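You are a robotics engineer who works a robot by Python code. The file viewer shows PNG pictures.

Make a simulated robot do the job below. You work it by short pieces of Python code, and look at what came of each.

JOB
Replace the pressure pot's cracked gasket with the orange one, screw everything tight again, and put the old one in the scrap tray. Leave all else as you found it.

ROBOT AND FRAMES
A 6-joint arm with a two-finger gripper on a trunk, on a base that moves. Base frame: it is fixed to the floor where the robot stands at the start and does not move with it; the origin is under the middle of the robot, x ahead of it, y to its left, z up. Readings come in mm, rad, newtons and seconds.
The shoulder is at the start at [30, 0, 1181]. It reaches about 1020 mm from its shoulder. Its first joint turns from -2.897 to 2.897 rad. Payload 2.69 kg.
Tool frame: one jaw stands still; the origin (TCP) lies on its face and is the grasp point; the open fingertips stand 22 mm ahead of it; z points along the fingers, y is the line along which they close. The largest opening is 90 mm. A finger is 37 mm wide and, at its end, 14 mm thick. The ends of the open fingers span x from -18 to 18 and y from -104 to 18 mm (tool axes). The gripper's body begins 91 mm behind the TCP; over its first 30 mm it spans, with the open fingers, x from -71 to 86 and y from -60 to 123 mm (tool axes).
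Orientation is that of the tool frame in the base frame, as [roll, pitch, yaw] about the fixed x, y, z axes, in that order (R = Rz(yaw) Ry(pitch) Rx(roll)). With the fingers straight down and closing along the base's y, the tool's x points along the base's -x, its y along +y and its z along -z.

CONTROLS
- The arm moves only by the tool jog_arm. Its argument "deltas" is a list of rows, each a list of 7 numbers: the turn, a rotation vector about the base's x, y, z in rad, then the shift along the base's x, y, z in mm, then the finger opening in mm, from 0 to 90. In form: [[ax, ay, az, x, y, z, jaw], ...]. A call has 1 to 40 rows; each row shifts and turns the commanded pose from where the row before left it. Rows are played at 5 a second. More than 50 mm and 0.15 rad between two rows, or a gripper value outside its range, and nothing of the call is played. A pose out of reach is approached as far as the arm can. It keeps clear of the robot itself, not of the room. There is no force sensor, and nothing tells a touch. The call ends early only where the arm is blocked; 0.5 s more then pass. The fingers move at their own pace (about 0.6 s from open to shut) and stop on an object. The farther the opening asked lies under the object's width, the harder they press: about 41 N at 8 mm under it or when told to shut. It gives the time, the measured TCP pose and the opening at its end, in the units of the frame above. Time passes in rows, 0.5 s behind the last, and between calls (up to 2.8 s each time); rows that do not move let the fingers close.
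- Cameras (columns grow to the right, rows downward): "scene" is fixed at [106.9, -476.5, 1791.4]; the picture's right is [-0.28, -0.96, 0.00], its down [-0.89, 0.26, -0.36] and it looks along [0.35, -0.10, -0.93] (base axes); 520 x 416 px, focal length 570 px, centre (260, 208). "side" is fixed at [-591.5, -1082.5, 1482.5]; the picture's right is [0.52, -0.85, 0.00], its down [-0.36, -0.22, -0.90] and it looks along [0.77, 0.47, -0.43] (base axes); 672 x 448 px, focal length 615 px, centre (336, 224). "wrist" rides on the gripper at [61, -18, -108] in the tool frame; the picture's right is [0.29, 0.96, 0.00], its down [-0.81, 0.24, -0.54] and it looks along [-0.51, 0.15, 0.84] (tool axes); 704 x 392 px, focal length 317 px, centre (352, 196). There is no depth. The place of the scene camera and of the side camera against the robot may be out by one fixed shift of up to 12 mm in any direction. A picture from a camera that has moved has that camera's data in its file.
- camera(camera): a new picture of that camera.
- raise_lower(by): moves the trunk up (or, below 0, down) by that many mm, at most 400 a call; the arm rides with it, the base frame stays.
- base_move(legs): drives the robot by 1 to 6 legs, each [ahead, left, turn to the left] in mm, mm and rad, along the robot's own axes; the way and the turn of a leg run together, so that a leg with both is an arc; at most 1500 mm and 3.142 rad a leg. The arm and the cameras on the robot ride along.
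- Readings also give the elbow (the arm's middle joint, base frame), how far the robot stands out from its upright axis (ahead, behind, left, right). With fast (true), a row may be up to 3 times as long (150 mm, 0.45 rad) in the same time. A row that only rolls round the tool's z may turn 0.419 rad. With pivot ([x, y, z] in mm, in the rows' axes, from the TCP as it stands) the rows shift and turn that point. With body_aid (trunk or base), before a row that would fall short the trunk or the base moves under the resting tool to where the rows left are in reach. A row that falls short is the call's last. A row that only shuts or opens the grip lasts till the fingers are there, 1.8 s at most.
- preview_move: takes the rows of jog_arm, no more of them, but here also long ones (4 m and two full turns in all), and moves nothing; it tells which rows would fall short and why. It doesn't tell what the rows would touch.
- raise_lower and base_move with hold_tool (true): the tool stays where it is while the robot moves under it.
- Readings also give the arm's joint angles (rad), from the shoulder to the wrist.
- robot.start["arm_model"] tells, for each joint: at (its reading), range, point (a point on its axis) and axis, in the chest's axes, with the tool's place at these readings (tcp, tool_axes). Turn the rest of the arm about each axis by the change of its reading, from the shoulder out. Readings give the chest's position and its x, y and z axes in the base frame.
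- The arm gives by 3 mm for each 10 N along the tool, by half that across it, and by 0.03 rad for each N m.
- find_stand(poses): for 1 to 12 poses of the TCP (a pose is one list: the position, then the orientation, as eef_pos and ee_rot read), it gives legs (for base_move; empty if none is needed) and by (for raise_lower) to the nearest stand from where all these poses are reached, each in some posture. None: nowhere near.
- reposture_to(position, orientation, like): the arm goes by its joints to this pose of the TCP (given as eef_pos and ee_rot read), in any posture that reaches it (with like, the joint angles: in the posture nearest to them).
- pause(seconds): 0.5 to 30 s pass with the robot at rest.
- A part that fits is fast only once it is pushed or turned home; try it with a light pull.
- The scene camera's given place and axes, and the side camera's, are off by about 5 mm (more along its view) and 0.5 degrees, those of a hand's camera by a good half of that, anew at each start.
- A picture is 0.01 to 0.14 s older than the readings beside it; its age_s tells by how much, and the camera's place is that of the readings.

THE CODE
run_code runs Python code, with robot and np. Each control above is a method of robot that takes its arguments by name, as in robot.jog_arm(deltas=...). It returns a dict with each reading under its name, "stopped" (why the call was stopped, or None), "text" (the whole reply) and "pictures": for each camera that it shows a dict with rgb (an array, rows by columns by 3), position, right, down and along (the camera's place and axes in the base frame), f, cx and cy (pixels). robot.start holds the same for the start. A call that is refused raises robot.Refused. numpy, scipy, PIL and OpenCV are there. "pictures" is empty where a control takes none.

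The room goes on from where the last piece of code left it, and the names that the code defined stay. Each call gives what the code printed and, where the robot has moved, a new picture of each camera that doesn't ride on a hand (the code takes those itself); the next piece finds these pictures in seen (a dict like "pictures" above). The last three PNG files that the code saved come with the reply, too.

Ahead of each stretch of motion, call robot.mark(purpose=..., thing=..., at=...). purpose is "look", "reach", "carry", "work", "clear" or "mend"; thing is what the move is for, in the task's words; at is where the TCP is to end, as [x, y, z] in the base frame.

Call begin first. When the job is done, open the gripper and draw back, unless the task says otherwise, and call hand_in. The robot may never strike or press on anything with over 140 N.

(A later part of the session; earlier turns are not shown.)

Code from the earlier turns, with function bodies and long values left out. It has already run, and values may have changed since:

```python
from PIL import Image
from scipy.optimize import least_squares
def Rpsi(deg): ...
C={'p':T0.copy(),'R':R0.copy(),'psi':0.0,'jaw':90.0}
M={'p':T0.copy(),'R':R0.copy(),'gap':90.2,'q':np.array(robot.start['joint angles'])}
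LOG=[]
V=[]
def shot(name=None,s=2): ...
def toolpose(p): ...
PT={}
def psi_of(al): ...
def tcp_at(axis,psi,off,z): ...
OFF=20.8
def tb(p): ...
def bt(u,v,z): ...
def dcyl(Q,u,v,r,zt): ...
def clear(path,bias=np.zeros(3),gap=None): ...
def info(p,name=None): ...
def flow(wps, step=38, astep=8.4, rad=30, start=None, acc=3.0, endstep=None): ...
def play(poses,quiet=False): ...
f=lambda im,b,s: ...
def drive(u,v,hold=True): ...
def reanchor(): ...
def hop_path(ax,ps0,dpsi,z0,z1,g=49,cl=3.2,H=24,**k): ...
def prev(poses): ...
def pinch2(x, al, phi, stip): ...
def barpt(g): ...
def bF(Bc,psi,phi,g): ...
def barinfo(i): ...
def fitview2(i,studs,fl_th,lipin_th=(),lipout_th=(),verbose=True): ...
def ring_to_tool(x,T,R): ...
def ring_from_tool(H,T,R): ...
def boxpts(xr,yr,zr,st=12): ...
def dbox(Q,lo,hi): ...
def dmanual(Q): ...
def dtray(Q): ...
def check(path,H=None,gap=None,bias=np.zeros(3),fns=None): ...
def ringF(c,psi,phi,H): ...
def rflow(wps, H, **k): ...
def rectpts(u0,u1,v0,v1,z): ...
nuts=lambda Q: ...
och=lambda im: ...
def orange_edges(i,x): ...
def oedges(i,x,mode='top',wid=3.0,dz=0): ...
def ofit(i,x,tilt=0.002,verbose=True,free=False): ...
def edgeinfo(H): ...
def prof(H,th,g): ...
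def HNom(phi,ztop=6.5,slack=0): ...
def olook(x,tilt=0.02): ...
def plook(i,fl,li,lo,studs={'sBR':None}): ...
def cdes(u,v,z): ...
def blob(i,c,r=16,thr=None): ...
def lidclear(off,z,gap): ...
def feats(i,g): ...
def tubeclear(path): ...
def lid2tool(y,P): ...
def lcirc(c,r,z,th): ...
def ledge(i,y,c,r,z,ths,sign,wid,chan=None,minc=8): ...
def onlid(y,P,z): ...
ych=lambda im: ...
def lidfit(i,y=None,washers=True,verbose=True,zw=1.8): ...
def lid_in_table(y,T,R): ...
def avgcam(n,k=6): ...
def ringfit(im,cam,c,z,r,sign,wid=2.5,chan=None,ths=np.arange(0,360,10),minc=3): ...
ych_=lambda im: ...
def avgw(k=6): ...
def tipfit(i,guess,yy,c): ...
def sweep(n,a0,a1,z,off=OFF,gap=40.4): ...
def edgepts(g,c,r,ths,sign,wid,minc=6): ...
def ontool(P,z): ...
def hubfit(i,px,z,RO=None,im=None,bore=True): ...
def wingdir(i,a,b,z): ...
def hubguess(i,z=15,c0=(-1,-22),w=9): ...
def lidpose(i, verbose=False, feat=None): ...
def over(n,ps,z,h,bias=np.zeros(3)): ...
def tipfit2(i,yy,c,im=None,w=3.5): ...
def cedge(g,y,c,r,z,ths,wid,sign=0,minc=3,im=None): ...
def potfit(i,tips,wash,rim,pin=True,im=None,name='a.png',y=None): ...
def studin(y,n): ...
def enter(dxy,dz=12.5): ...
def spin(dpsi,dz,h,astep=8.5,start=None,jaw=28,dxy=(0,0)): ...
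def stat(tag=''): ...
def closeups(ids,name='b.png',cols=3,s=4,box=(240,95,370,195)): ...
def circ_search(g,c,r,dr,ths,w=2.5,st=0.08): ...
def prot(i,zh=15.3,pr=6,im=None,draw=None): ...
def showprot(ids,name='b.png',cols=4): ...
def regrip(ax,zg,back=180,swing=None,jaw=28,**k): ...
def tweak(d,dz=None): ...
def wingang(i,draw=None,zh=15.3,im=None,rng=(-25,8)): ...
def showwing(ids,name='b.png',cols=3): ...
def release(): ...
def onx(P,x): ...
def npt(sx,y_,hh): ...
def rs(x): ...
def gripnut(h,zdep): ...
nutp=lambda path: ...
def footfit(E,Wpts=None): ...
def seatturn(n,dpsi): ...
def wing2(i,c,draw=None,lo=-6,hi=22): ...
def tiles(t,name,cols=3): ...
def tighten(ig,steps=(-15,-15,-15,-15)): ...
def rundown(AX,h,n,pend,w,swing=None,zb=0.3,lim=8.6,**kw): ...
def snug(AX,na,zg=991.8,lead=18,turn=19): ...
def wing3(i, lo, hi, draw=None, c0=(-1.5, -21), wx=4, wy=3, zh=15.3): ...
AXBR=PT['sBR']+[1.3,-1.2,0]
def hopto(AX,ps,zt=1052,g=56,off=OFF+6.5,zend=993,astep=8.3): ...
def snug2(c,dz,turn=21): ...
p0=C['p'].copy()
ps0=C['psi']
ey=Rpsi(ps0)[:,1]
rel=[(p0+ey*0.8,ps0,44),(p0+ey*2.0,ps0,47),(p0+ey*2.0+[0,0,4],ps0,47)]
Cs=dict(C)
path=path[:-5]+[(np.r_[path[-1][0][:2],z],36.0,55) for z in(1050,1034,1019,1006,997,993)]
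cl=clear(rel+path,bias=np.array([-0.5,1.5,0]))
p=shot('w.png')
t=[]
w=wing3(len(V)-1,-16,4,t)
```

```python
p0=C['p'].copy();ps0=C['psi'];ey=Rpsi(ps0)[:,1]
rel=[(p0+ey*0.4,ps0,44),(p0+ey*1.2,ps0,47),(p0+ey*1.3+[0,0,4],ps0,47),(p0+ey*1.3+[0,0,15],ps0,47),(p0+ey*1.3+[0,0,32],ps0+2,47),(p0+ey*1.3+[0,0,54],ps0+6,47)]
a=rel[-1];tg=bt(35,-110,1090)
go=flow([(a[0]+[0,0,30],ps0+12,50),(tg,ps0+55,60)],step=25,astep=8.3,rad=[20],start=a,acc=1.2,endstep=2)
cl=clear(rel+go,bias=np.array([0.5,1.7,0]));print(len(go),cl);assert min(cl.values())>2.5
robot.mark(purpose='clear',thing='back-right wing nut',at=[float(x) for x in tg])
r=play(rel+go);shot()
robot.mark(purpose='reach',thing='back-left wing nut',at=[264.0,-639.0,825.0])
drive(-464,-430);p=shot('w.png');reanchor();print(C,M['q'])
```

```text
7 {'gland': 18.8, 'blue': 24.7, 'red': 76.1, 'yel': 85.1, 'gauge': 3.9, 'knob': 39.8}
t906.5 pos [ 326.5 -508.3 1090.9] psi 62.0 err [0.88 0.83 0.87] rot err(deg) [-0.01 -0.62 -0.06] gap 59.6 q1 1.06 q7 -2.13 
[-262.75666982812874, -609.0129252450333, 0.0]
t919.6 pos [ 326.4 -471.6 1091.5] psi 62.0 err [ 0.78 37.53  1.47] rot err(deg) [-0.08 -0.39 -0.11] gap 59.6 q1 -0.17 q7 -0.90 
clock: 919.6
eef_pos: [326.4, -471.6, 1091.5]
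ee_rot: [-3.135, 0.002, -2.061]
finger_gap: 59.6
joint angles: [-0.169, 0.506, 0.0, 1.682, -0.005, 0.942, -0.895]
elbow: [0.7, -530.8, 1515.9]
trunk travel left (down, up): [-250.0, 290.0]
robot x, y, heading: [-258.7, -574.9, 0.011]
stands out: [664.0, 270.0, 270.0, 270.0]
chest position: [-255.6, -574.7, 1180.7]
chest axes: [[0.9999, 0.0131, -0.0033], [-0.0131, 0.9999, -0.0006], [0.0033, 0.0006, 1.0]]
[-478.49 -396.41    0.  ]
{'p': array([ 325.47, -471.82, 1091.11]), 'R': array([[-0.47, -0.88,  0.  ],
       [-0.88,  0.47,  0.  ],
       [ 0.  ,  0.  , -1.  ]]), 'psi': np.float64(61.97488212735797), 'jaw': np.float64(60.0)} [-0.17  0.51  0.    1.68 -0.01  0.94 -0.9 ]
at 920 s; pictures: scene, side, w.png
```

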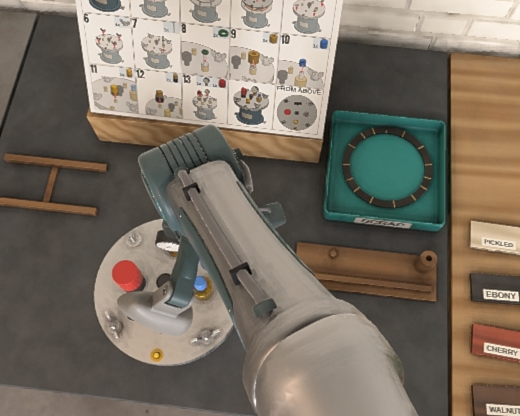

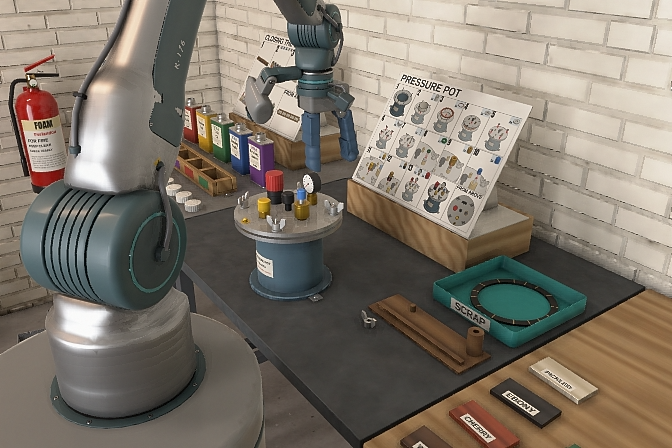

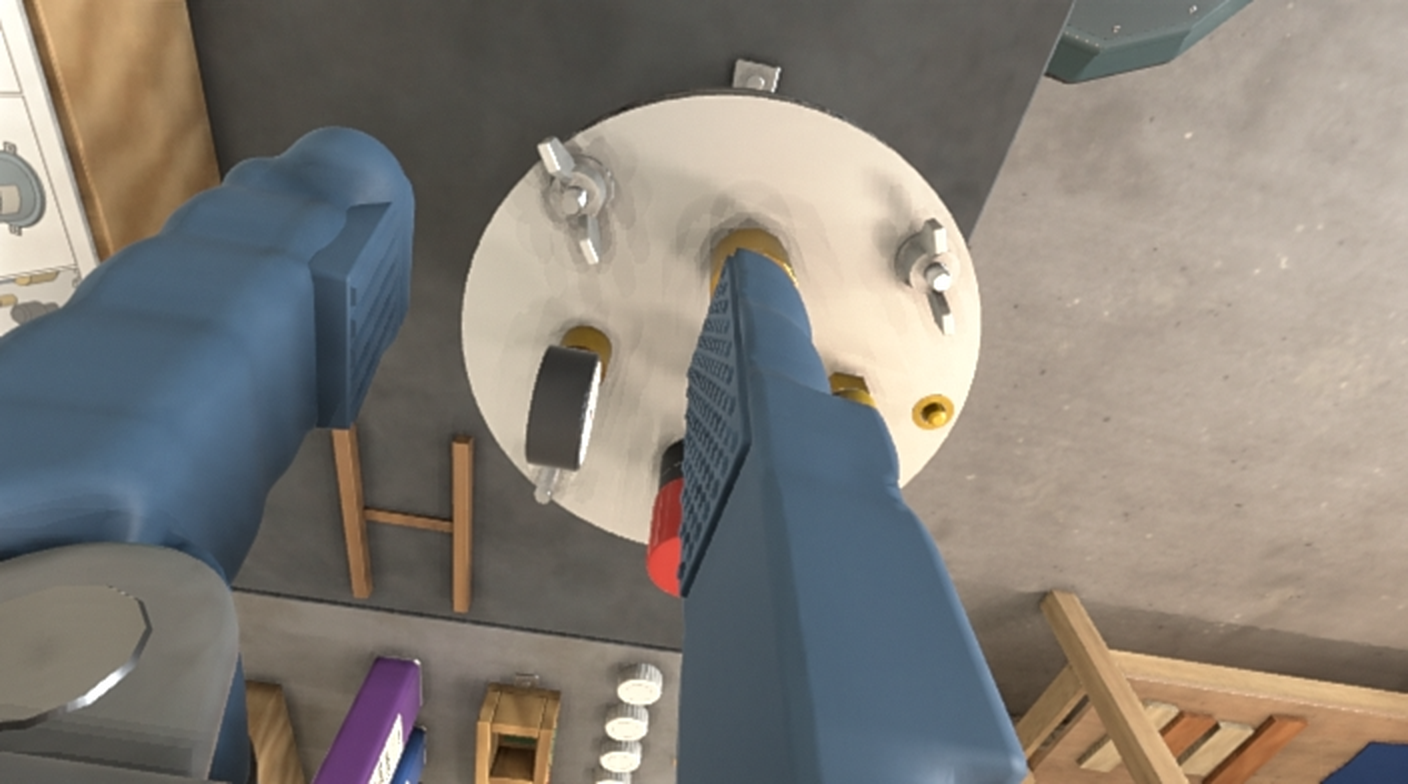

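```python
print([ (np.degrees(j['range']).round(1).tolist()) for j in robot.start['arm_model']['joints']] if 'joints' in robot.start['arm_model'] else robot.start['arm_model'])
for al in(118,120,121,122,124):
    ps=psi_of(al);print(al,end=' ');prev([(np.r_[tcp_at(PT['sBL'],120,OFF,1080)],120,48),(tcp_at(PT['sBL'],ps,OFF+3,1080),ps,48),(tcp_at(PT['sBL'],ps,OFF+3,992),ps,48)])
for al in(-56,-58,-60,-62): print(al,clear(sweep('BL',al,al,991.5)),clear(sweep('BL',al,al,991.5,off=OFF+3.2,gap=49)))
for l in LOG:
    if 338<l[0]<432: print('%.0f'%l[0],'%.1f'%l[2],(l[1]-Rpsi(l[2])[:,1]*OFF)[:2]-PT['sBL'][:2],l[3]-l[1],end=' | ')
```

```text
{'at': [1.4652, 0.25342, 0.0, 2.05827, -0.00017, 0.82903, -1.46503], 'range': [[-2.86234, 2.86234], [-1.46608, 2.05949], [0.0, 0.0], [0.03491, 2.56563], [-2.86234, 2.86234], [-2.00713, 2.00713], [-3.00197, 3.00197]], 'point': [[29.4, 2.1, -172.4], [29.3, 2.4, 0.7], [32.4, -27.7, 118.5], [43.8, -136.0, 383.7], [56.0, -250.6, 332.3], [75.9, -437.7, 160.8], [75.9, -437.9, 90.8]], 'axis': [[0.0006, -0.002, -1.0], [0.9944, 0.1054, 0.0004], [0.0, 0.0, 0.0], [0.9944, 0.1054, 0.0004], [0.0782, -0.7351, -0.6734], [0.9944, 0.1056, 0.0002], [0.0005, -0.0029, -1.0]], 'slides': [False, False, False, False, False, False, False], 'tcp': [76.0, -438.4, -77.2], 'tool_axes': [[-1.0, 0.0, -0.0005], [0.0, 1.0, -0.0029], [0.0005, -0.0029, -1.0]]}
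118 every row is in reach
120 every row is in reach
121 every row is in reach
122 every row is in reach
124 would fall short: row 3 (row 3: joint 6 at its end (1 is at the shoulder); short by 66.0 mm and 0.035 rad; no clear posture reaches the last pose from here; it does with the base 100.0 mm ahead and 0.0 to the left; it does with the tool turned by [0.262, 0.052, 0.0] rad about the base axes; with body_aid the robot looks for a place from which the rows are in reach)
-56 {'gland': 88.7, 'blue': 95.7, 'red': 28.9, 'yel': 99, 'gauge': 7.3, 'knob': 59.4} {'gland': 87.4, 'blue': 94.4, 'red': 29.1, 'yel': 99, 'gauge': 6.6, 'knob': 60.3}
-58 {'gland': 88.0, 'blue': 95.0, 'red': 29.8, 'yel': 99, 'gauge': 6.1, 'knob': 58.2} {'gland': 86.5, 'blue': 93.5, 'red': 30.1, 'yel': 99, 'gauge': 5.3, 'knob': 59.0}
-60 {'gland': 87.3, 'blue': 94.3, 'red': 30.8, 'yel': 99, 'gauge': 4.5, 'knob': 57.1} {'gland': 85.6, 'blue': 92.6, 'red': 30.9, 'yel': 99, 'gauge': 4.3, 'knob': 57.7}
-62 {'gland': 86.6, 'blue': 93.6, 'red': 31.6, 'yel': 99, 'gauge': 3.0, 'knob': 56.0} {'gland': 84.8, 'blue': 91.8, 'red': 31.8, 'yel': 99, 'gauge': 3.5, 'knob': 56.4}
339 157.3 [0.3  1.77] [-1.67 -1.54  0.27] | 341 187.3 [0.34 1.82] [-1.07 -3.74  0.47] | 348 7.3 [0.3  2.05] [ 0.03 -4.04  2.47] | 352 187.3 [0.34 2.02] [-0.07 -2.24  2.27] | 359 7.3 [0.9  2.35] [-1.17 -3.94  0.97] | 364 187.3 [0.94 2.32] [ 0.63 -2.44  1.37] | 370 7.3 [0.9  2.35] [ 0.63 -3.34  1.77] | 375 187.3 [0.94 2.32] [-1.17 -3.34  2.07] | 381 7.3 [0.9  2.35] [ 0.33 -2.94  0.27] | 386 187.3 [0.94 2.32] [-0.87 -2.84  0.27] | 393 7.3 [0.9  2.35] [-0.27 -2.74  0.77] | 398 187.3 [0.94 2.32] [-0.77 -2.74  1.17] | 404 7.3 [0.9  2.35] [-0.67 -2.54  1.87] | 409 187.3 [0.94 2.32] [-0.37 -2.54  2.07] | 415 7.3 [0.9  2.35] [-1.37 -2.54  0.07] | 420 187.3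 [0.94 2.32] [ 0.13 -2.84  0.67] | 426 7.3 [0.9  2.35] [-0.67 -1.34  2.07] | 431 187.3 [0.94 2.32] [-0.47 -1.64  1.47] |
at 920 s; pictures: scene, side
```

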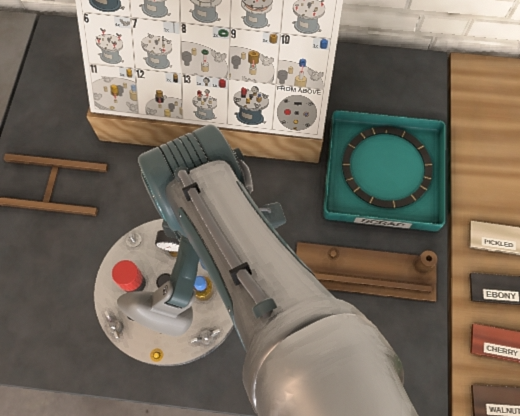

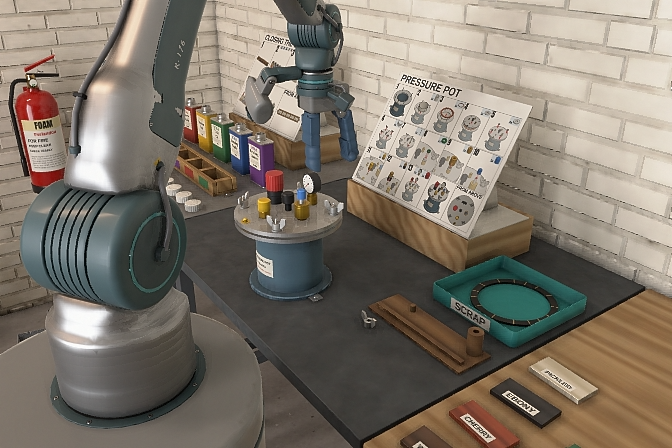

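```python
axn=np.array([271.47,-619.84,0]);ps=157.3;BT=np.array([-0.3,-1.0,0.3])
tg=tcp_at(axn,ps,OFF+8,828.5)-BT;tt=tb(tg)
wps=[(bt(tt[0],tt[1]+25,1050),ps-25,60),(tg+[0,0,120],ps,60),(tg+[0,0,62],ps,60)]
go=flow(wps,step=40,astep=8.3,rad=[70,30],acc=2,endstep=2)+[(tg+[0,0,z],ps,60) for z in(42,26,13,4,0)]
fns={'man':dmanual,'tray':dtray,'pot':lambda Q:dcyl(Q,0,0,112,990),'hold':lambda Q:dbox(Q,(64,-435,790),(145,-185,865)),'floor':lambda Q:Q[:,2].min()-801}
ck=check(go,fns=fns);print(len(go),clear(go),ck);print([(*tb(q[0]).round().tolist(),round(q[1])) for q in go]);prev(go)
assert min(clear(go).values())>15 and min(ck.values())>4
r=play(go);p=shot('w.png');info(p)
i=len(V)-1;o=hubfit(i,hubguess(i,17,(-1,-28)),17,RO=9.15);print(o)
```

```text
19 {'gland': 66.5, 'blue': 43.1, 'red': 99, 'yel': 99, 'gauge': 72.7, 'knob': 86.7} {'fing-man': 260.6, 'fing-tray': 154.9, 'fing-pot': 54.4, 'fing-hold': 14.3, 'fing-floor': 5.2, 'hand-man': 196.5, 'hand-tray': 120.5, 'hand-pot': 76.8, 'hand-hold': 25.2, 'hand-floor': 89.2}
[(21.0, -85.0, 1089.0, 66), (22.0, -104.0, 1084.0, 74), (23.0, -122.0, 1079.0, 82), (23.0, -141.0, 1074.0, 91), (24.0, -160.0, 1070.0, 99), (25.0, -178.0, 1064.0, 107), (26.0, -196.0, 1058.0, 115), (27.0, -213.0, 1048.0, 123), (27.0, -229.0, 1035.0, 132), (28.0, -242.0, 1016.0, 140), (28.0, -251.0, 986.0, 148), (28.0, -259.0, 949.0, 155), (28.0, -261.0, 910.0, 157), (28.0, -261.0, 890.0, 157), (28.0, -261.0, 870.0, 157), (28.0, -261.0, 854.0, 157), (28.0, -261.0, 841.0, 157), (28.0, -261.0, 832.0, 157), (28.0, -261.0, 828.0, 157)]
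every row is in reach
t924.3 pos [ 260.2 -647.9  829.3] psi 157.3 err [-0.47 -2.48  1.09] rot err(deg) [ 0.63 -0.08  0.05] gap 59.6 q1 0.17 q7 -2.93 
   settled [ 261.   -649.5   828.81] err [ 0.33 -4.09  0.6 ] yaw err 0.15 
[array([ -1.18, -30.01,  18.13]), 9.15, np.float64(0.04072056462133311), array([ -1.21, -30.02,   4.2 ])]
at 924 s; pictures: scene, side, w.png
```

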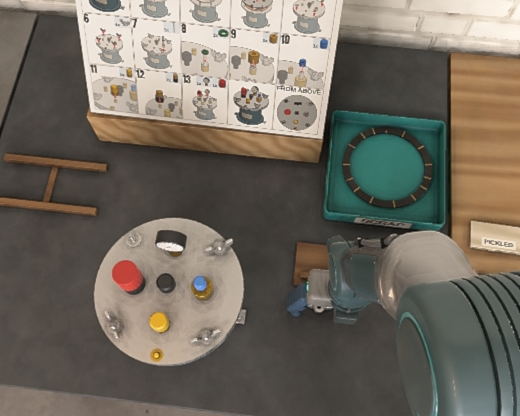

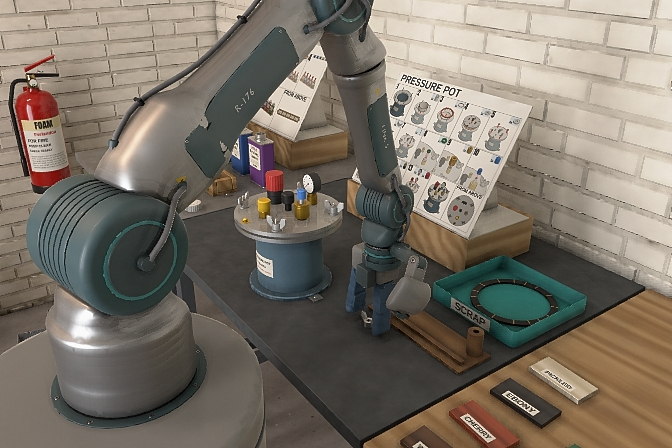

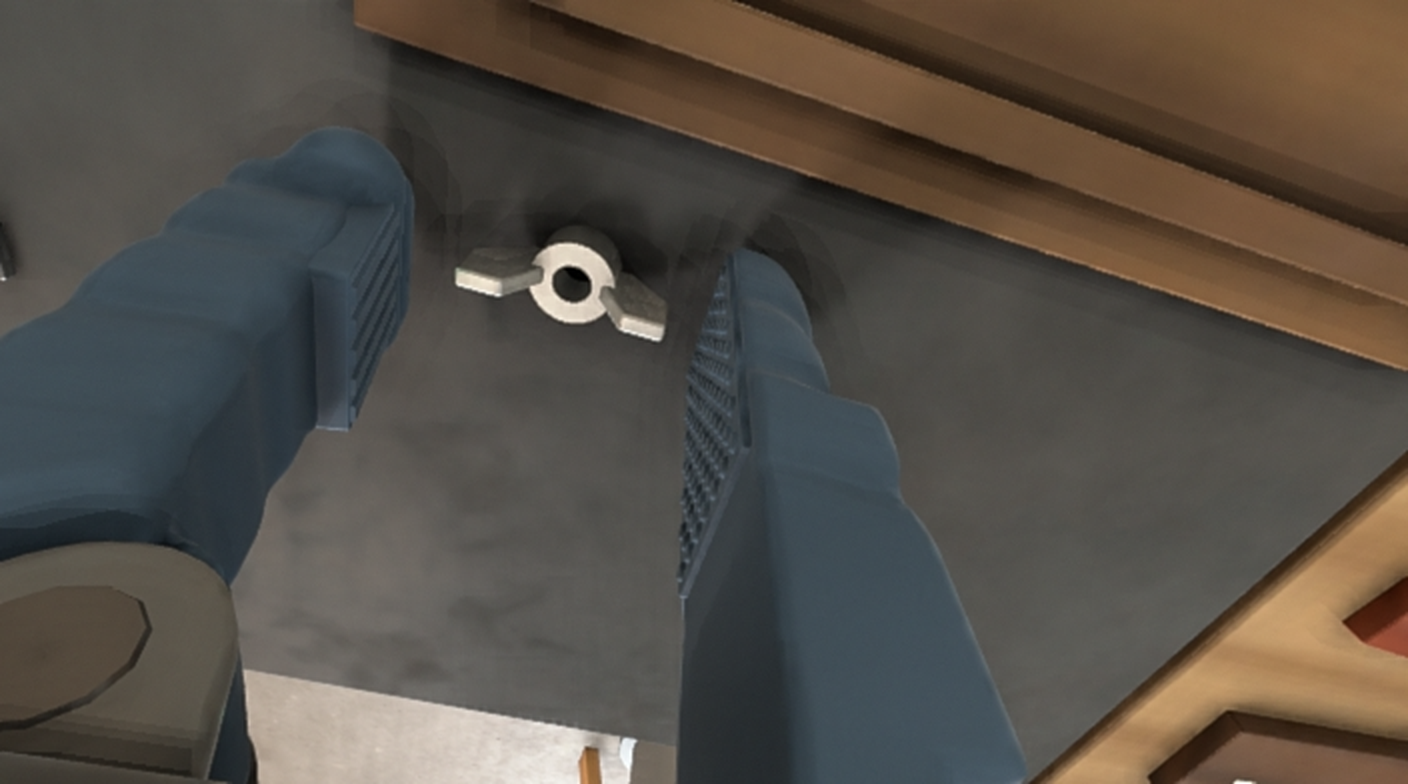

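```python
HBm=gripnut(o[0],o[0][2]-14.8)
for al in range(-30,121,10): 
    a_,b_=clear(sweep('BL',al,al,991.5)),clear(sweep('BL',al,al,991.5,off=OFF+2.8,gap=48));print(al,'closed red %.1f gauge %.1f | open red %.1f gauge %.1f'%(a_['red'],a_['gauge'],b_['red'],b_['gauge']))
```

```text
t926.0 pos [ 265.5 -639.7  827.1] psi 157.3 err [ 1.33 -2.48  2.19] rot err(deg) [0.62 0.05 0.05] gap 40.5 q1 0.15 q7 -2.91 
   settled [ 265.53 -639.24  825.67] err [ 1.36 -2.02  0.76] yaw err 0.10 
[array([ -1.95, -21.02,  15.32]), 9.15, np.float64(0.029581237394383564), array([ -1.98, -21.02,   4.21])]
-30 closed red 13.0 gauge 21.4 | open red 12.3 gauge 22.0
-20 closed red 7.8 gauge 27.0 | open red 6.1 gauge 28.0
-10 closed red 5.8 gauge 31.9 | open red 3.2 gauge 32.8
0 closed red 7.6 gauge 28.0 | open red 4.8 gauge 28.3
10 closed red 9.1 gauge 23.6 | open red 6.3 gauge 23.7
20 closed red 8.5 gauge 18.5 | open red 5.7 gauge 18.4
30 closed red 6.1 gauge 13.0 | open red 3.4 gauge 12.4
40 closed red 6.5 gauge 9.0 | open red 4.4 gauge 7.7
50 closed red 10.6 gauge 6.1 | open red 9.5 gauge 4.3
60 closed red 16.9 gauge 4.6 | open red 16.7 gauge 2.4
70 closed red 23.8 gauge 4.1 | open red 23.6 gauge 1.5
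80 closed red 28.9 gauge 4.1 | open red 29.0 gauge 1.3
90 closed red 33.1 gauge 4.1 | open red 33.5 gauge 1.3
100 closed red 37.3 gauge 4.1 | open red 38.3 gauge 1.3
110 closed red 32.9 gauge 4.2 | open red 34.7 gauge 1.6
120 closed red 26.8 gauge 6.3 | open red 27.8 gauge 4.4
at 926 s; pictures: scene, side, w.png
```

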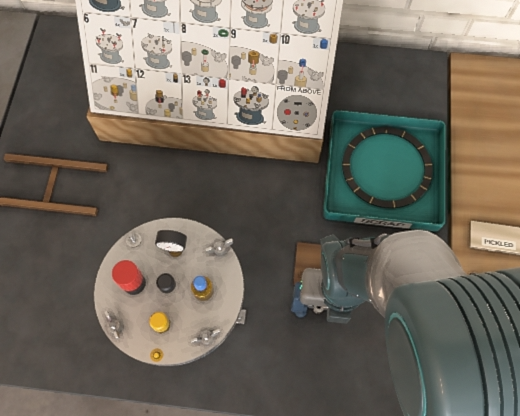

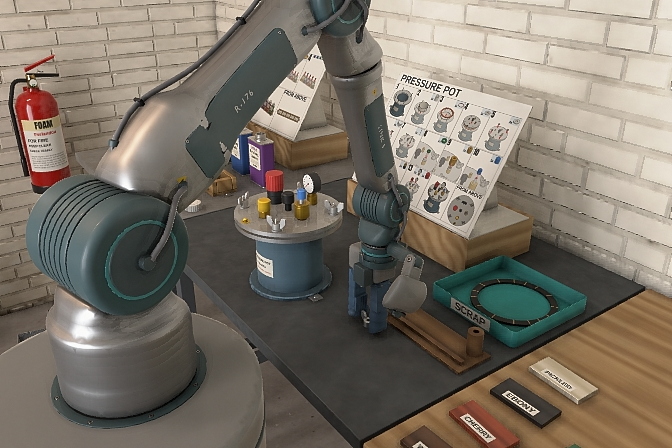

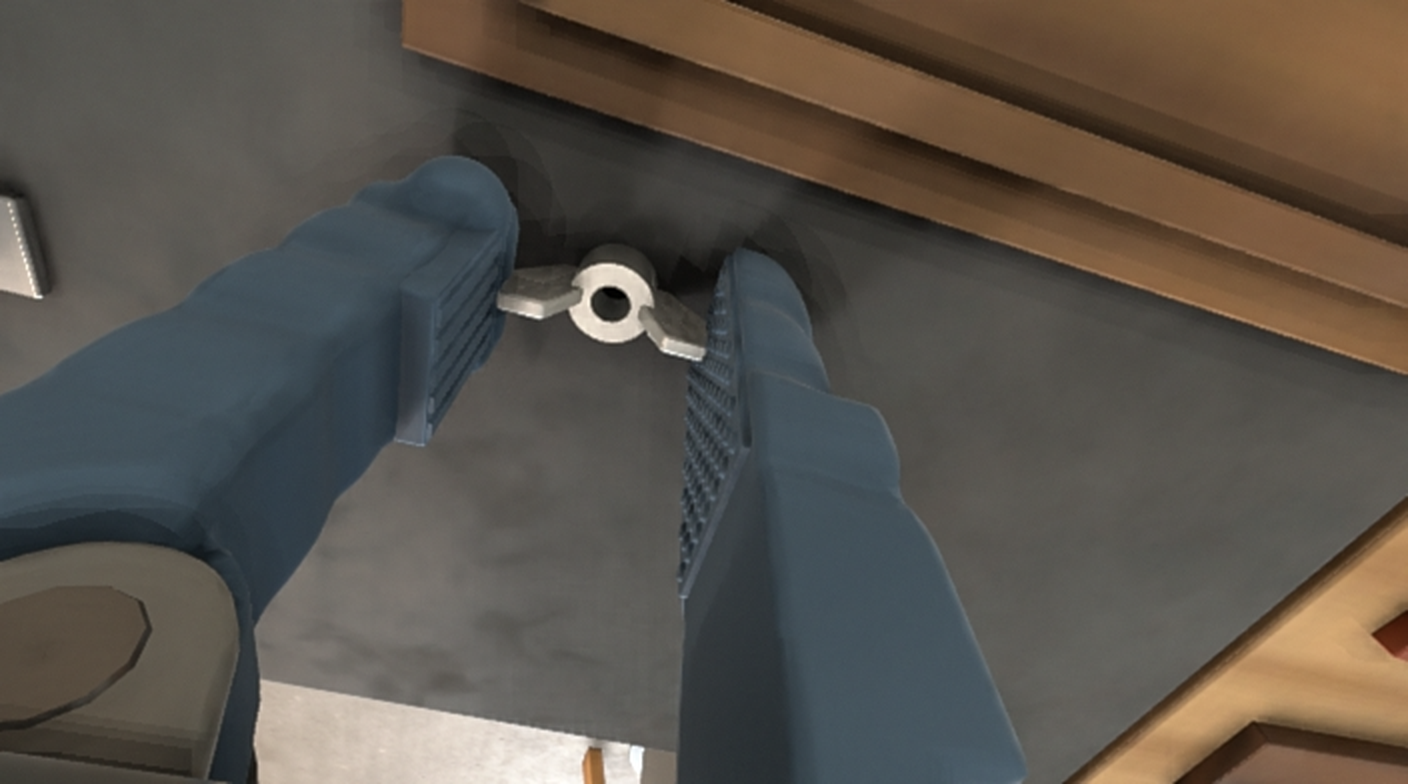

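```python
HB=np.array([HBm[0]-0.35,-21.0,16]);ps=psi_of(13);BB=np.array([-0.3,-2.5,0])
tg=over('BL',ps,1022,HB,BB);p0=C['p'].copy();t0=tb(tg)
wps=[(p0+[0,0,90],157.3,28),(bt(35,-175,1078),132,28),(np.r_[tg[:2],1074],ps,28)]
path=flow(wps,step=40,astep=8,rad=[60,70],endstep=3)
path[-1]=(np.r_[tg[:2],1070],ps,28);path+=[(np.r_[tg[:2],z],ps,28) for z in(1060,1046,1032,1022)]
nutq=lambda path:min(min(dcyl(tb(np.array([q[0]+Rpsi(q[1])@[x,y_,28] for x in(-11,7) for y_ in(-30,-12)])),*c) for c in((0,52,16.5,1026.5),(58,0,26,1031),(0,0,110,964),(66,-66,22,989),(0,-52,15,1025))) for q in path)
cl=clear(path,bias=BB);print(len(path),cl,nutq(path),check(path[:8],fns=fns));print([(*tb(q[0]).round().tolist(),round(q[1])) for q in path]);prev(path)
assert min(cl.values())>7 and nutq(path)>12
robot.mark(purpose='carry',thing='back-left wing nut',at=[float(tg[0]),float(tg[1]),997.0])
r=play(path);p=shot('w.png');info(p,'sBL');Wa=avgw()
Image.fromarray(f(Wa.astype(np.uint8),(265,90,355,180),12)).save('b.png')
print(hubfit(len(V)-1,(305.5,150),15,RO=9.15,im=Wa))
```

```text
19 {'gland': 55.0, 'blue': 31.4, 'red': 10.2, 'yel': 85.1, 'gauge': 20.0, 'knob': 41.2} 15.611126378088102 {'fing-man': 259.4, 'fing-tray': 151.7, 'fing-pot': 41.3, 'fing-hold': 14.2, 'fing-floor': 15.1, 'hand-man': 197.9, 'hand-tray': 127.7, 'hand-pot': 53.0, 'hand-hold': 35.1, 'hand-floor': 99.1}
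[(28.0, -252.0, 838.0, 157), (28.0, -252.0, 864.0, 157), (28.0, -249.0, 904.0, 156), (29.0, -238.0, 942.0, 153), (31.0, -222.0, 978.0, 148), (32.0, -205.0, 1014.0, 142), (34.0, -184.0, 1046.0, 136), (36.0, -153.0, 1068.0, 128), (38.0, -119.0, 1076.0, 120), (39.0, -83.0, 1076.0, 112), (41.0, -47.0, 1076.0, 104), (43.0, -11.0, 1075.0, 96), (44.0, 26.0, 1075.0, 88), (45.0, 50.0, 1074.0, 83), (46.0, 62.0, 1070.0, 80), (46.0, 62.0, 1060.0, 80), (46.0, 62.0, 1046.0, 80), (46.0, 62.0, 1032.0, 80), (46.0, 62.0, 1022.0, 80)]
every row is in reach
t930.9 pos [ 403.2 -354.7 1022.6] psi 80.3 err [1.13 0.12 0.59] rot err(deg) [ 0.2  -0.53 -0.06] gap 40.5 q1 -0.32 q7 -1.07 
   settled [ 400.55 -356.4  1022.66] err [-1.52 -1.58  0.65] yaw err 0.17 [ -1.32 -22.24  36.52]
[array([ -2.62, -21.12,  16.71]), 9.15, np.float64(0.027663606305869948), array([ -2.53, -21.05,   4.39])]
at 931 s; pictures: scene, side, w.png, b.png
```

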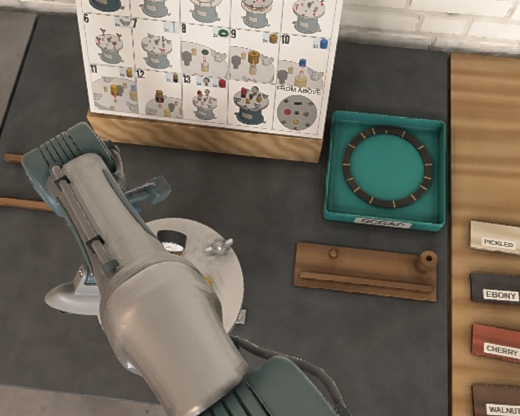

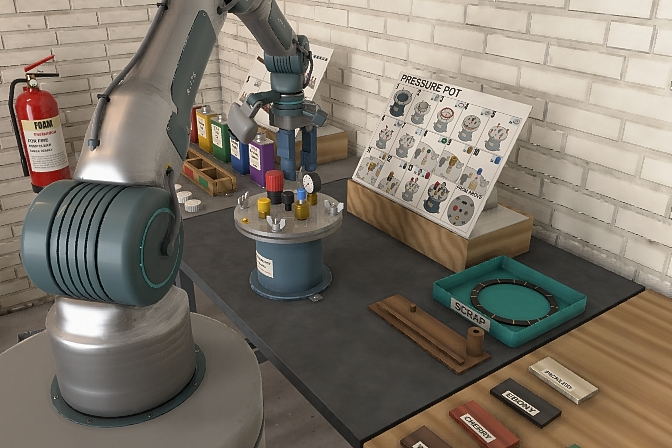

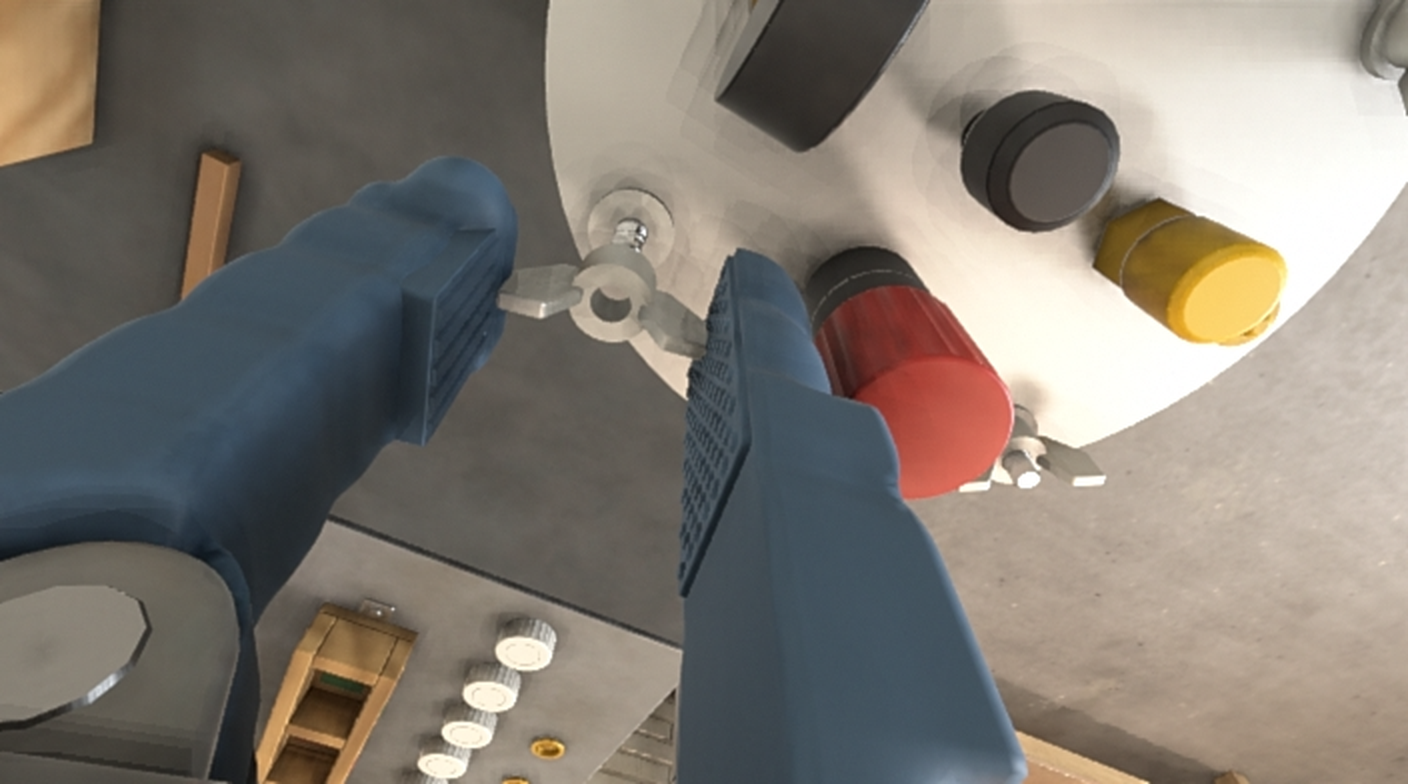

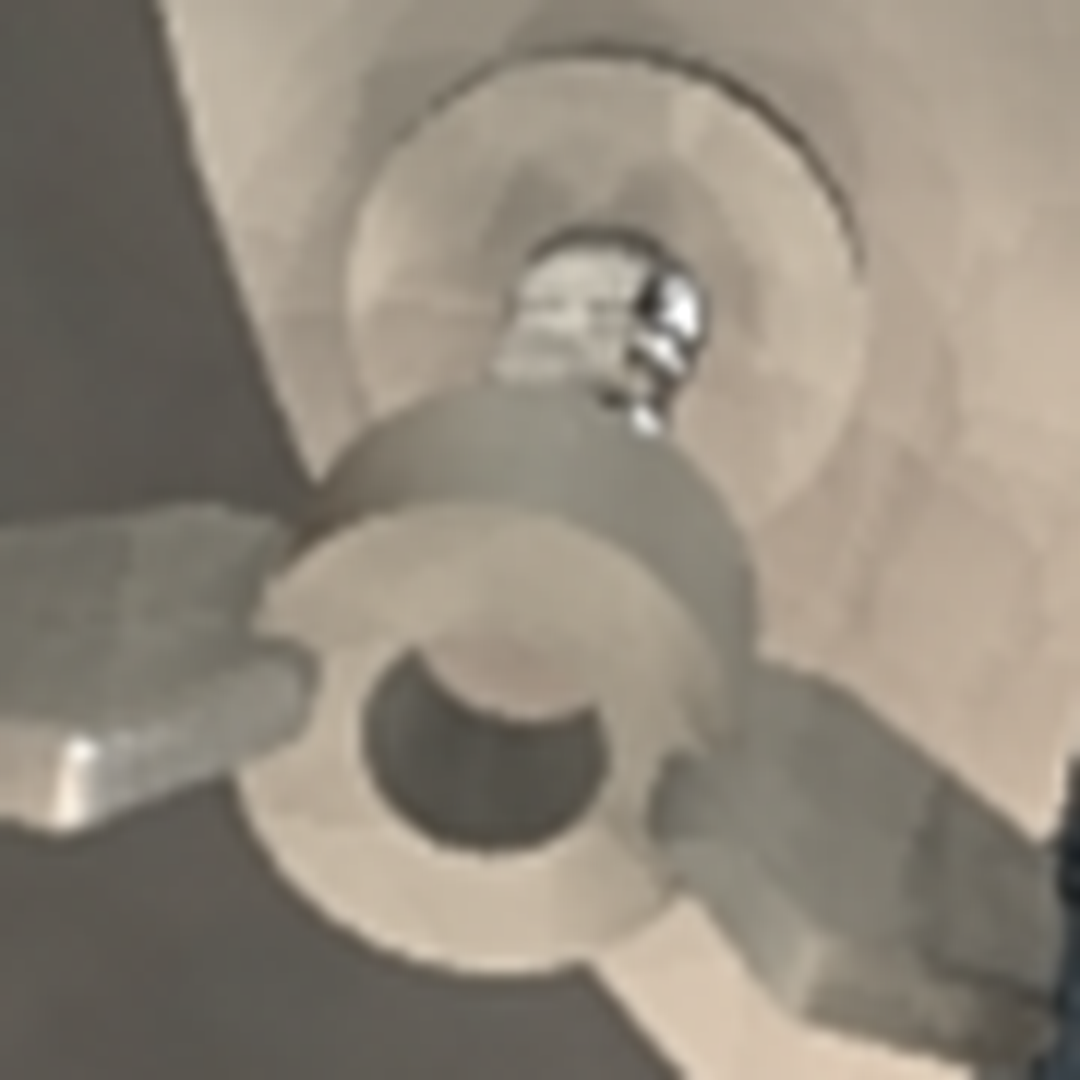

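```python
sp=footfit([(513,290),(535,250),(580,227),(625,227),(675,250),(703,295),(706,335)],[(345,285),(375,175),(440,105),(520,60),(610,55),(700,72),(795,145),(852,245),(868,330),(835,450),(770,520)]);print(sp,HB,sp-HB[:2])
```

```text
z 57.332147832340524 foot [ -0.12 -21.21] 0.14230281326938243
washer [ -0.22 -21.31  11.65] 0.16794218202959144
vertical [ 0.11  0.14 21.  ]
[ -0.22 -21.35] [ -2.3 -21.   16. ] [ 2.08 -0.35]
at 931 s; pictures: none, as the robot has not moved
```

```python
Wa=enter((2.0,-0.35),dz=12);e,_=stat('entered');i0=len(V)-1
o=hubfit(i0,(305.5,151),15,RO=9.15,im=Wa);print(o)
def seatturn(n,dpsi,zl=996.3):
    p0=C['p'].copy();ps=C['psi']
    robot.mark(purpose='work',thing=n,at=[float(p0[0]),float(p0[1]),992.0])
    r=play([(np.r_[p0[:2],zl+z],ps,28) for z in(12,9,6,3.6,1.6,0)],True);e,_=stat('down')
    print('axis cmd',C['p']+C['R']@HB*[1,1,0],'prot',prot(len(V)-1))
    if e[2]<4.5:
        r=play(spin(dpsi,dpsi*1.25/360,HB),True);stat('turn');print('prot',prot(len(V)-1))
if e[2]<2.0 and abs(o[0][2]-16.7)<1.5:
    seatturn('back-left wing nut',psi_of(-59)-C['psi'],zl=995.3)
print(PT['sBL']);closeups(range(i0,len(V)),'a.png')
```

```text
t932.9 pos [ 402.2 -359.5 1012.9] psi 80.3 err [ 0.13 -2.68  2.89] rot err(deg) [ 0.15 -0.82 -0.01] gap 40.5 q1 -0.31 q7 -1.07 
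   settled [ 401.43 -360.07 1012.32] err [-0.64 -3.25  2.32] yaw err 0.29 
entered t933 psi 80.3 cmd z 1010.0 err [-0.25 -2.97  2.6 ] z 1012.6 yaw -0.01 0.29 gap 40.5 view 229
[array([ -2.59, -21.07,  16.64]), 9.15, np.float64(0.023556500232999156), array([ -2.57, -21.05,   4.35])]
[ 422.9  -358.64  986.26]
at 933 s; pictures: scene, side, b.png, a.png
```

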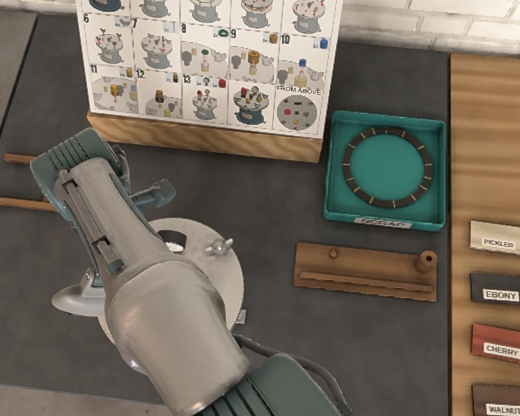

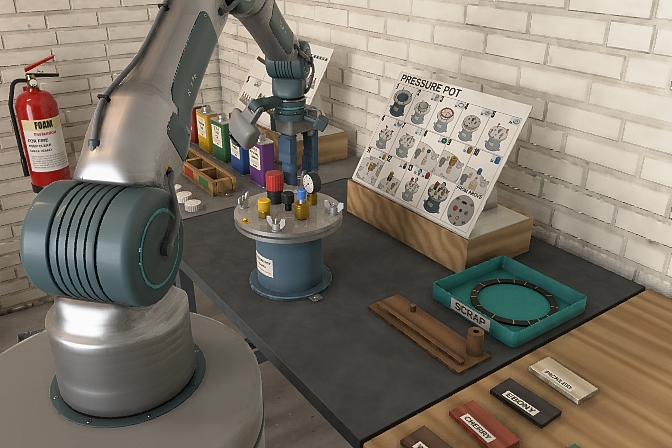

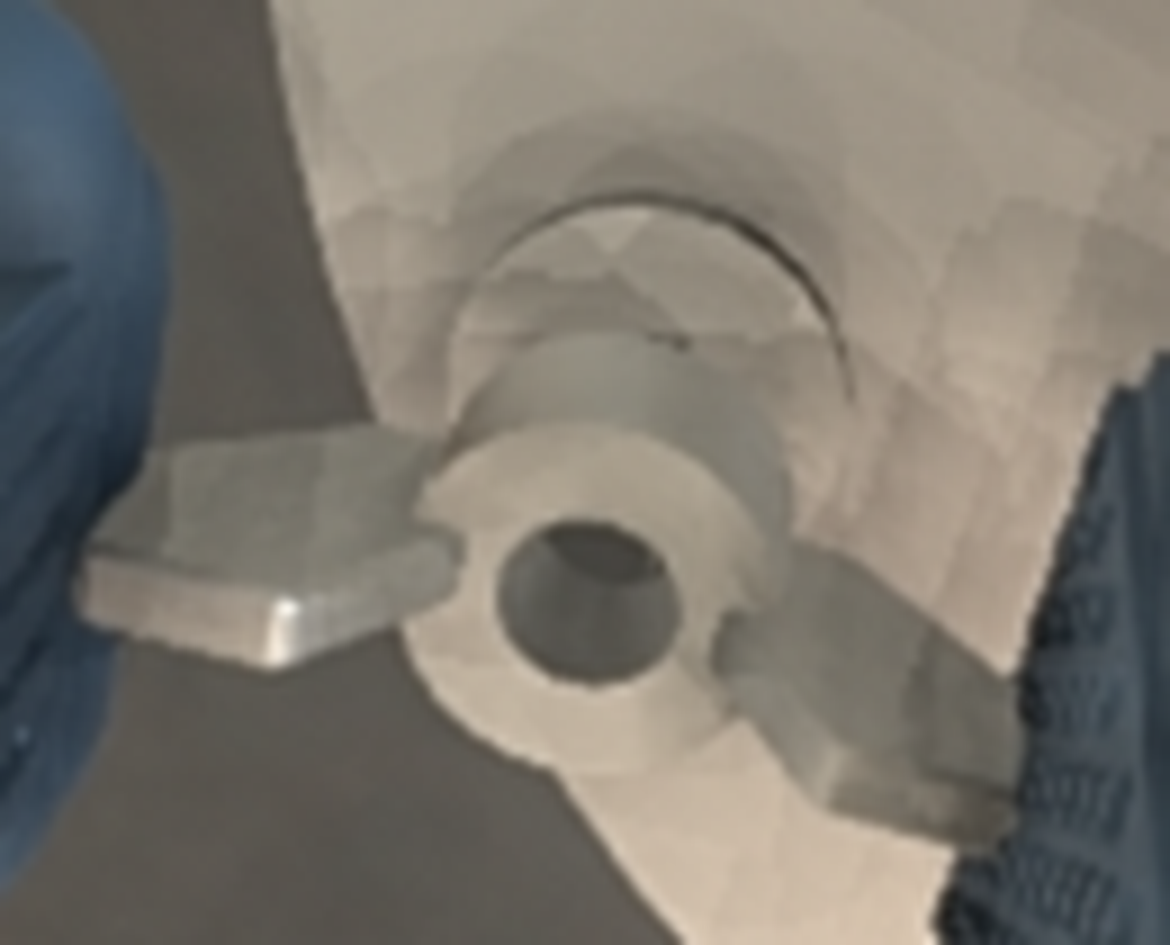

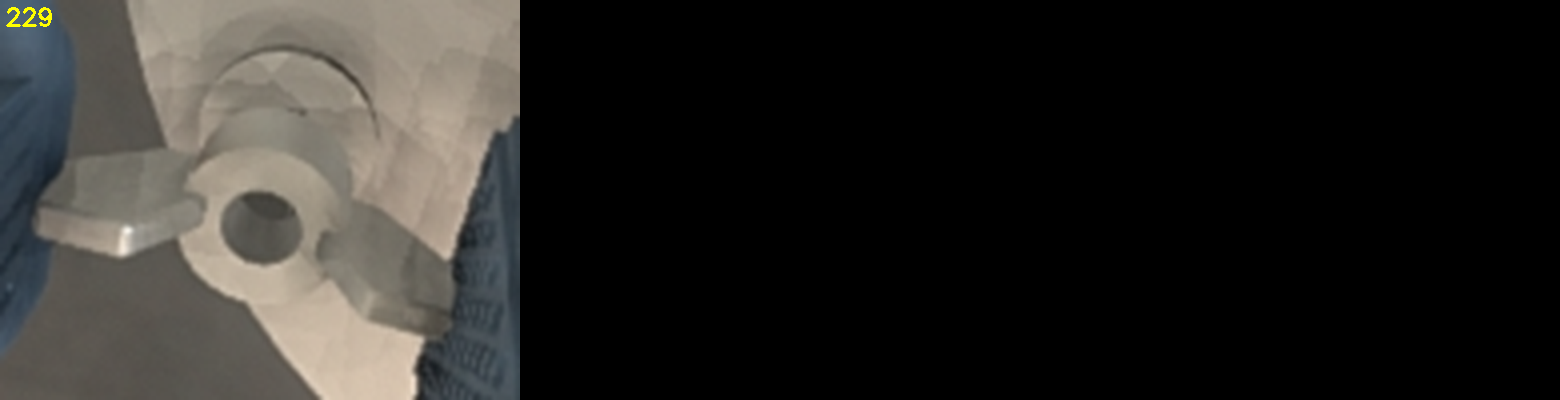

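```python
def washfit(P,z=None,s=9,o=(240,85)):
    T,R=toolpose(V[-1]);z=z or (T[2]+M['p'][2])/2-965.3
    Q=ontool(np.array(P)/s+o,z);s2=least_squares(lambda x:np.linalg.norm(Q-x,axis=1)-11.58,[-2,-20]);v=(R.T@[0,0,-1]+M['R'].T@[0,0,-1])/2
    print('z',z,'washer',s2.x,np.abs(s2.fun).max(),'tilt',v[:2]*21);return s2.x-v[:2]*21
W1=[(449,385),(460,320),(500,258),(560,213),(630,198),(700,207),(770,248),(822,310),(848,370),(852,410)]
print(washfit(W1),washfit(W1,z=48.3),HB)
E2=np.array([(445,440),(480,385),(530,347),(590,331),(650,338),(710,365),(760,420),(790,490),(794,530)])/9+[240,85]
for z in(27,28):
    Q=ontool(E2,z);s=least_squares(lambda x:np.linalg.norm(Q-x[:2],axis=1)-x[2],[-2,-20,9.5]);print(z,s.x,np.abs(s.fun).max())
```

```text
z 47.312451696830294 washer [ -3.93 -21.14] 0.215561985322422 tilt [0.12 0.22]
z 48.3 washer [ -4.22 -21.18] 0.19739481293977335 tilt [0.12 0.22]
[ -4.05 -21.37] [ -4.35 -21.4 ] [ -2.3 -21.   16. ]
27 [ -1.73 -21.18   8.97] 0.1906328259820551
28 [ -2.16 -21.2    9.03] 0.19203684483637318
at 933 s; pictures: none, as the robot has not moved
```

```python
p0=C['p'].copy();ps=C['psi'];d=C['R']@np.array([-2.1,-0.25,0])
robot.mark(purpose='mend',thing='back-left wing nut',at=[float(x) for x in p0+d])
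r=play([(p0+d*a+[0,0,z],ps,28) for a,z in((0.4,1.3),(0.8,1.5),(1,1.2),(1,0.3),(1,-0.8),(1,-1.5))],True);e,_=stat('slide');Wa=avgw(3)
Image.fromarray(f(Wa.astype(np.uint8),(240,85,370,190),9)).save('b.png');print(hubfit(len(V)-1,(305.5,151),15,RO=9.15,im=Wa))
```

```text
slide t934 psi 80.3 cmd z 1008.5 err [ 0.64 -1.98 -0.62] z 1007.9 yaw 0.05 0.14 gap 40.5 view 230
[array([ -2.69, -21.11,  16.85]), 9.15, np.float64(0.04968664838002823), array([ -2.68, -21.07,   4.36])]
at 934 s; pictures: scene, side, b.png
```

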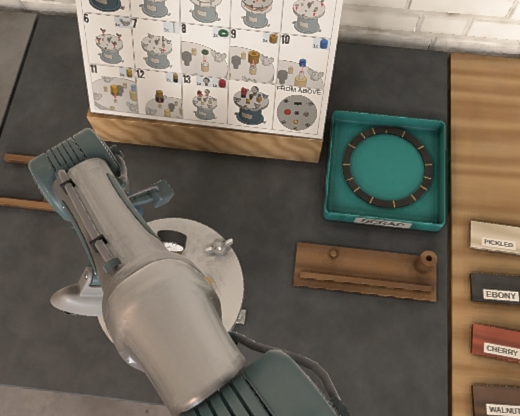

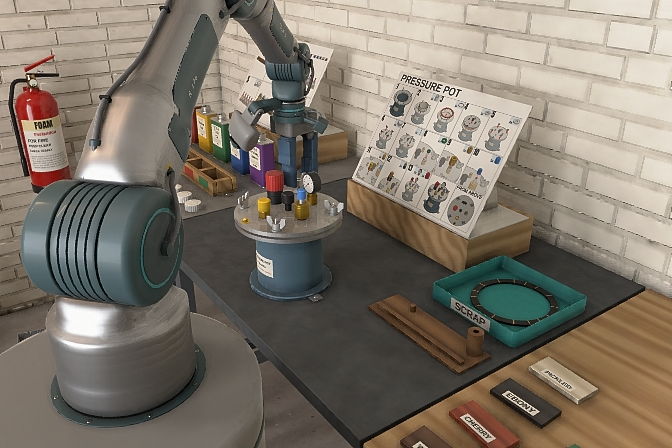

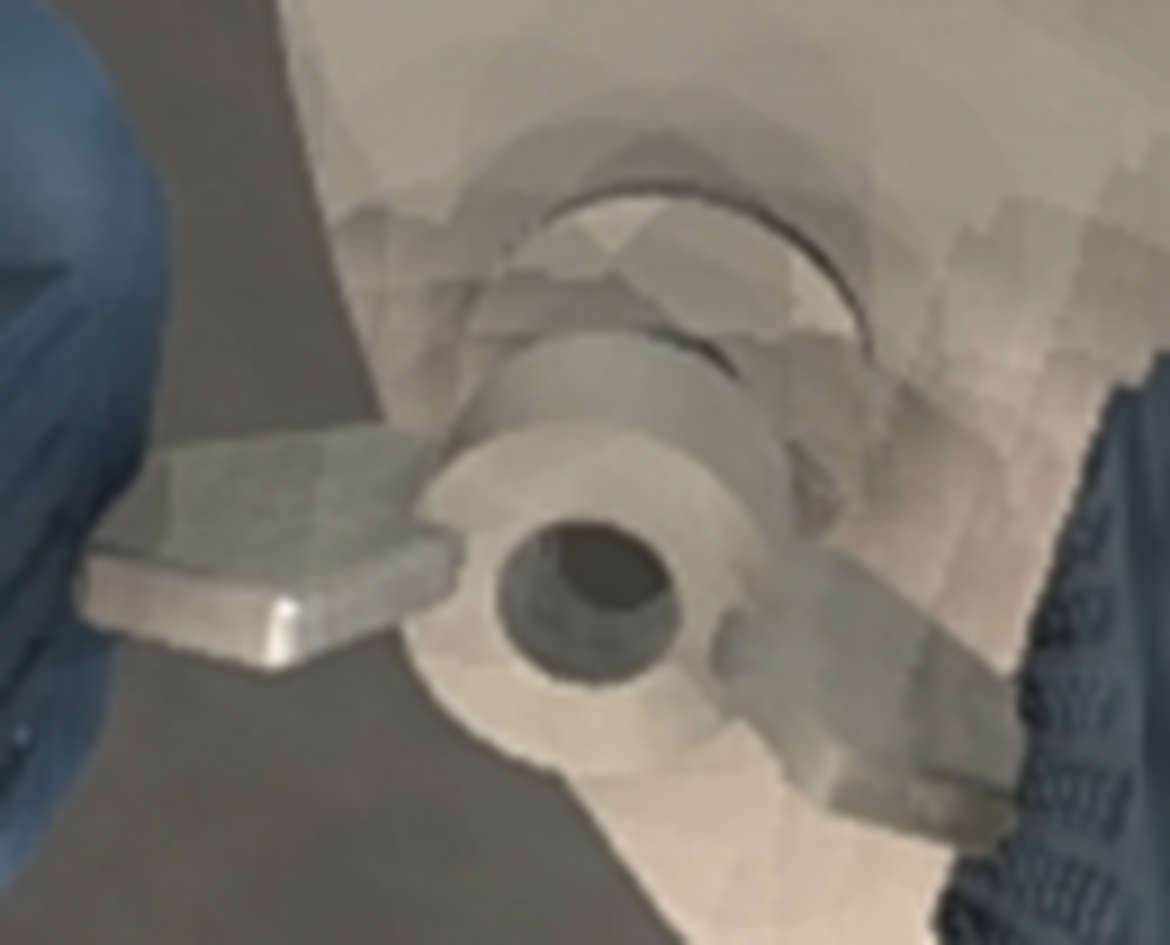

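```python
i0=len(V)
p0=C['p']+C['R']@np.array([0,0.4,0]);ps=C['psi']
robot.mark(purpose='work',thing='back-left wing nut',at=[float(p0[0]),float(p0[1]),992.0])
r=play([(np.r_[p0[:2],z],ps,28) for z in(1006.5,1003.5,1000.8,998.5,996.8,995.6)],True);e,_=stat('down')
print('axis cmd',C['p']+C['R']@HB*[1,1,0],'prot',prot(len(V)-1),wing3(len(V)-1,-6,6))
if e[2]<4.5:
    dp=psi_of(-59)-C['psi'];r=play(spin(dp,dp*1.25/360,HB),True);stat('turn');print('prot',prot(len(V)-1),wing3(len(V)-1,-6,6))
closeups(range(i0,len(V)),'a.png',cols=2,s=6)
AX=PT['sBL']+[0.4,2.3,0]
hp=hop_path(AX,C['psi'],180,995.5,995.5);print(len(hp),clear(hp,bias=np.array([-0.3,-2.3,0])))
```

```text
down t936 psi 80.3 cmd z 995.6 err [ 0.82 -1.32  2.2 ] z 997.8 yaw 0.05 0.15 gap 40.5 view 231
axis cmd [ 423.36 -356.01  995.61] prot (4.15, array([ -1.86, -20.94,  15.3 ])) (1.0, 81.4, array([ -1.3, -20.4]))
turn t938 psi 8.3 cmd z 995.4 err [ 1.98 -4.03  1.18] z 996.6 yaw -0.18 -0.04 gap 40.5 view 232
prot (4.45, array([ -1.82, -20.99,  15.3 ])) (-1.0, 7.2, array([ -1.5, -20.4]))
28 {'gland': 81.0, 'blue': 87.1, 'red': 6.2, 'yel': 87.6, 'gauge': 4.4, 'knob': 42.7}
at 938 s; pictures: scene, side, a.png
```

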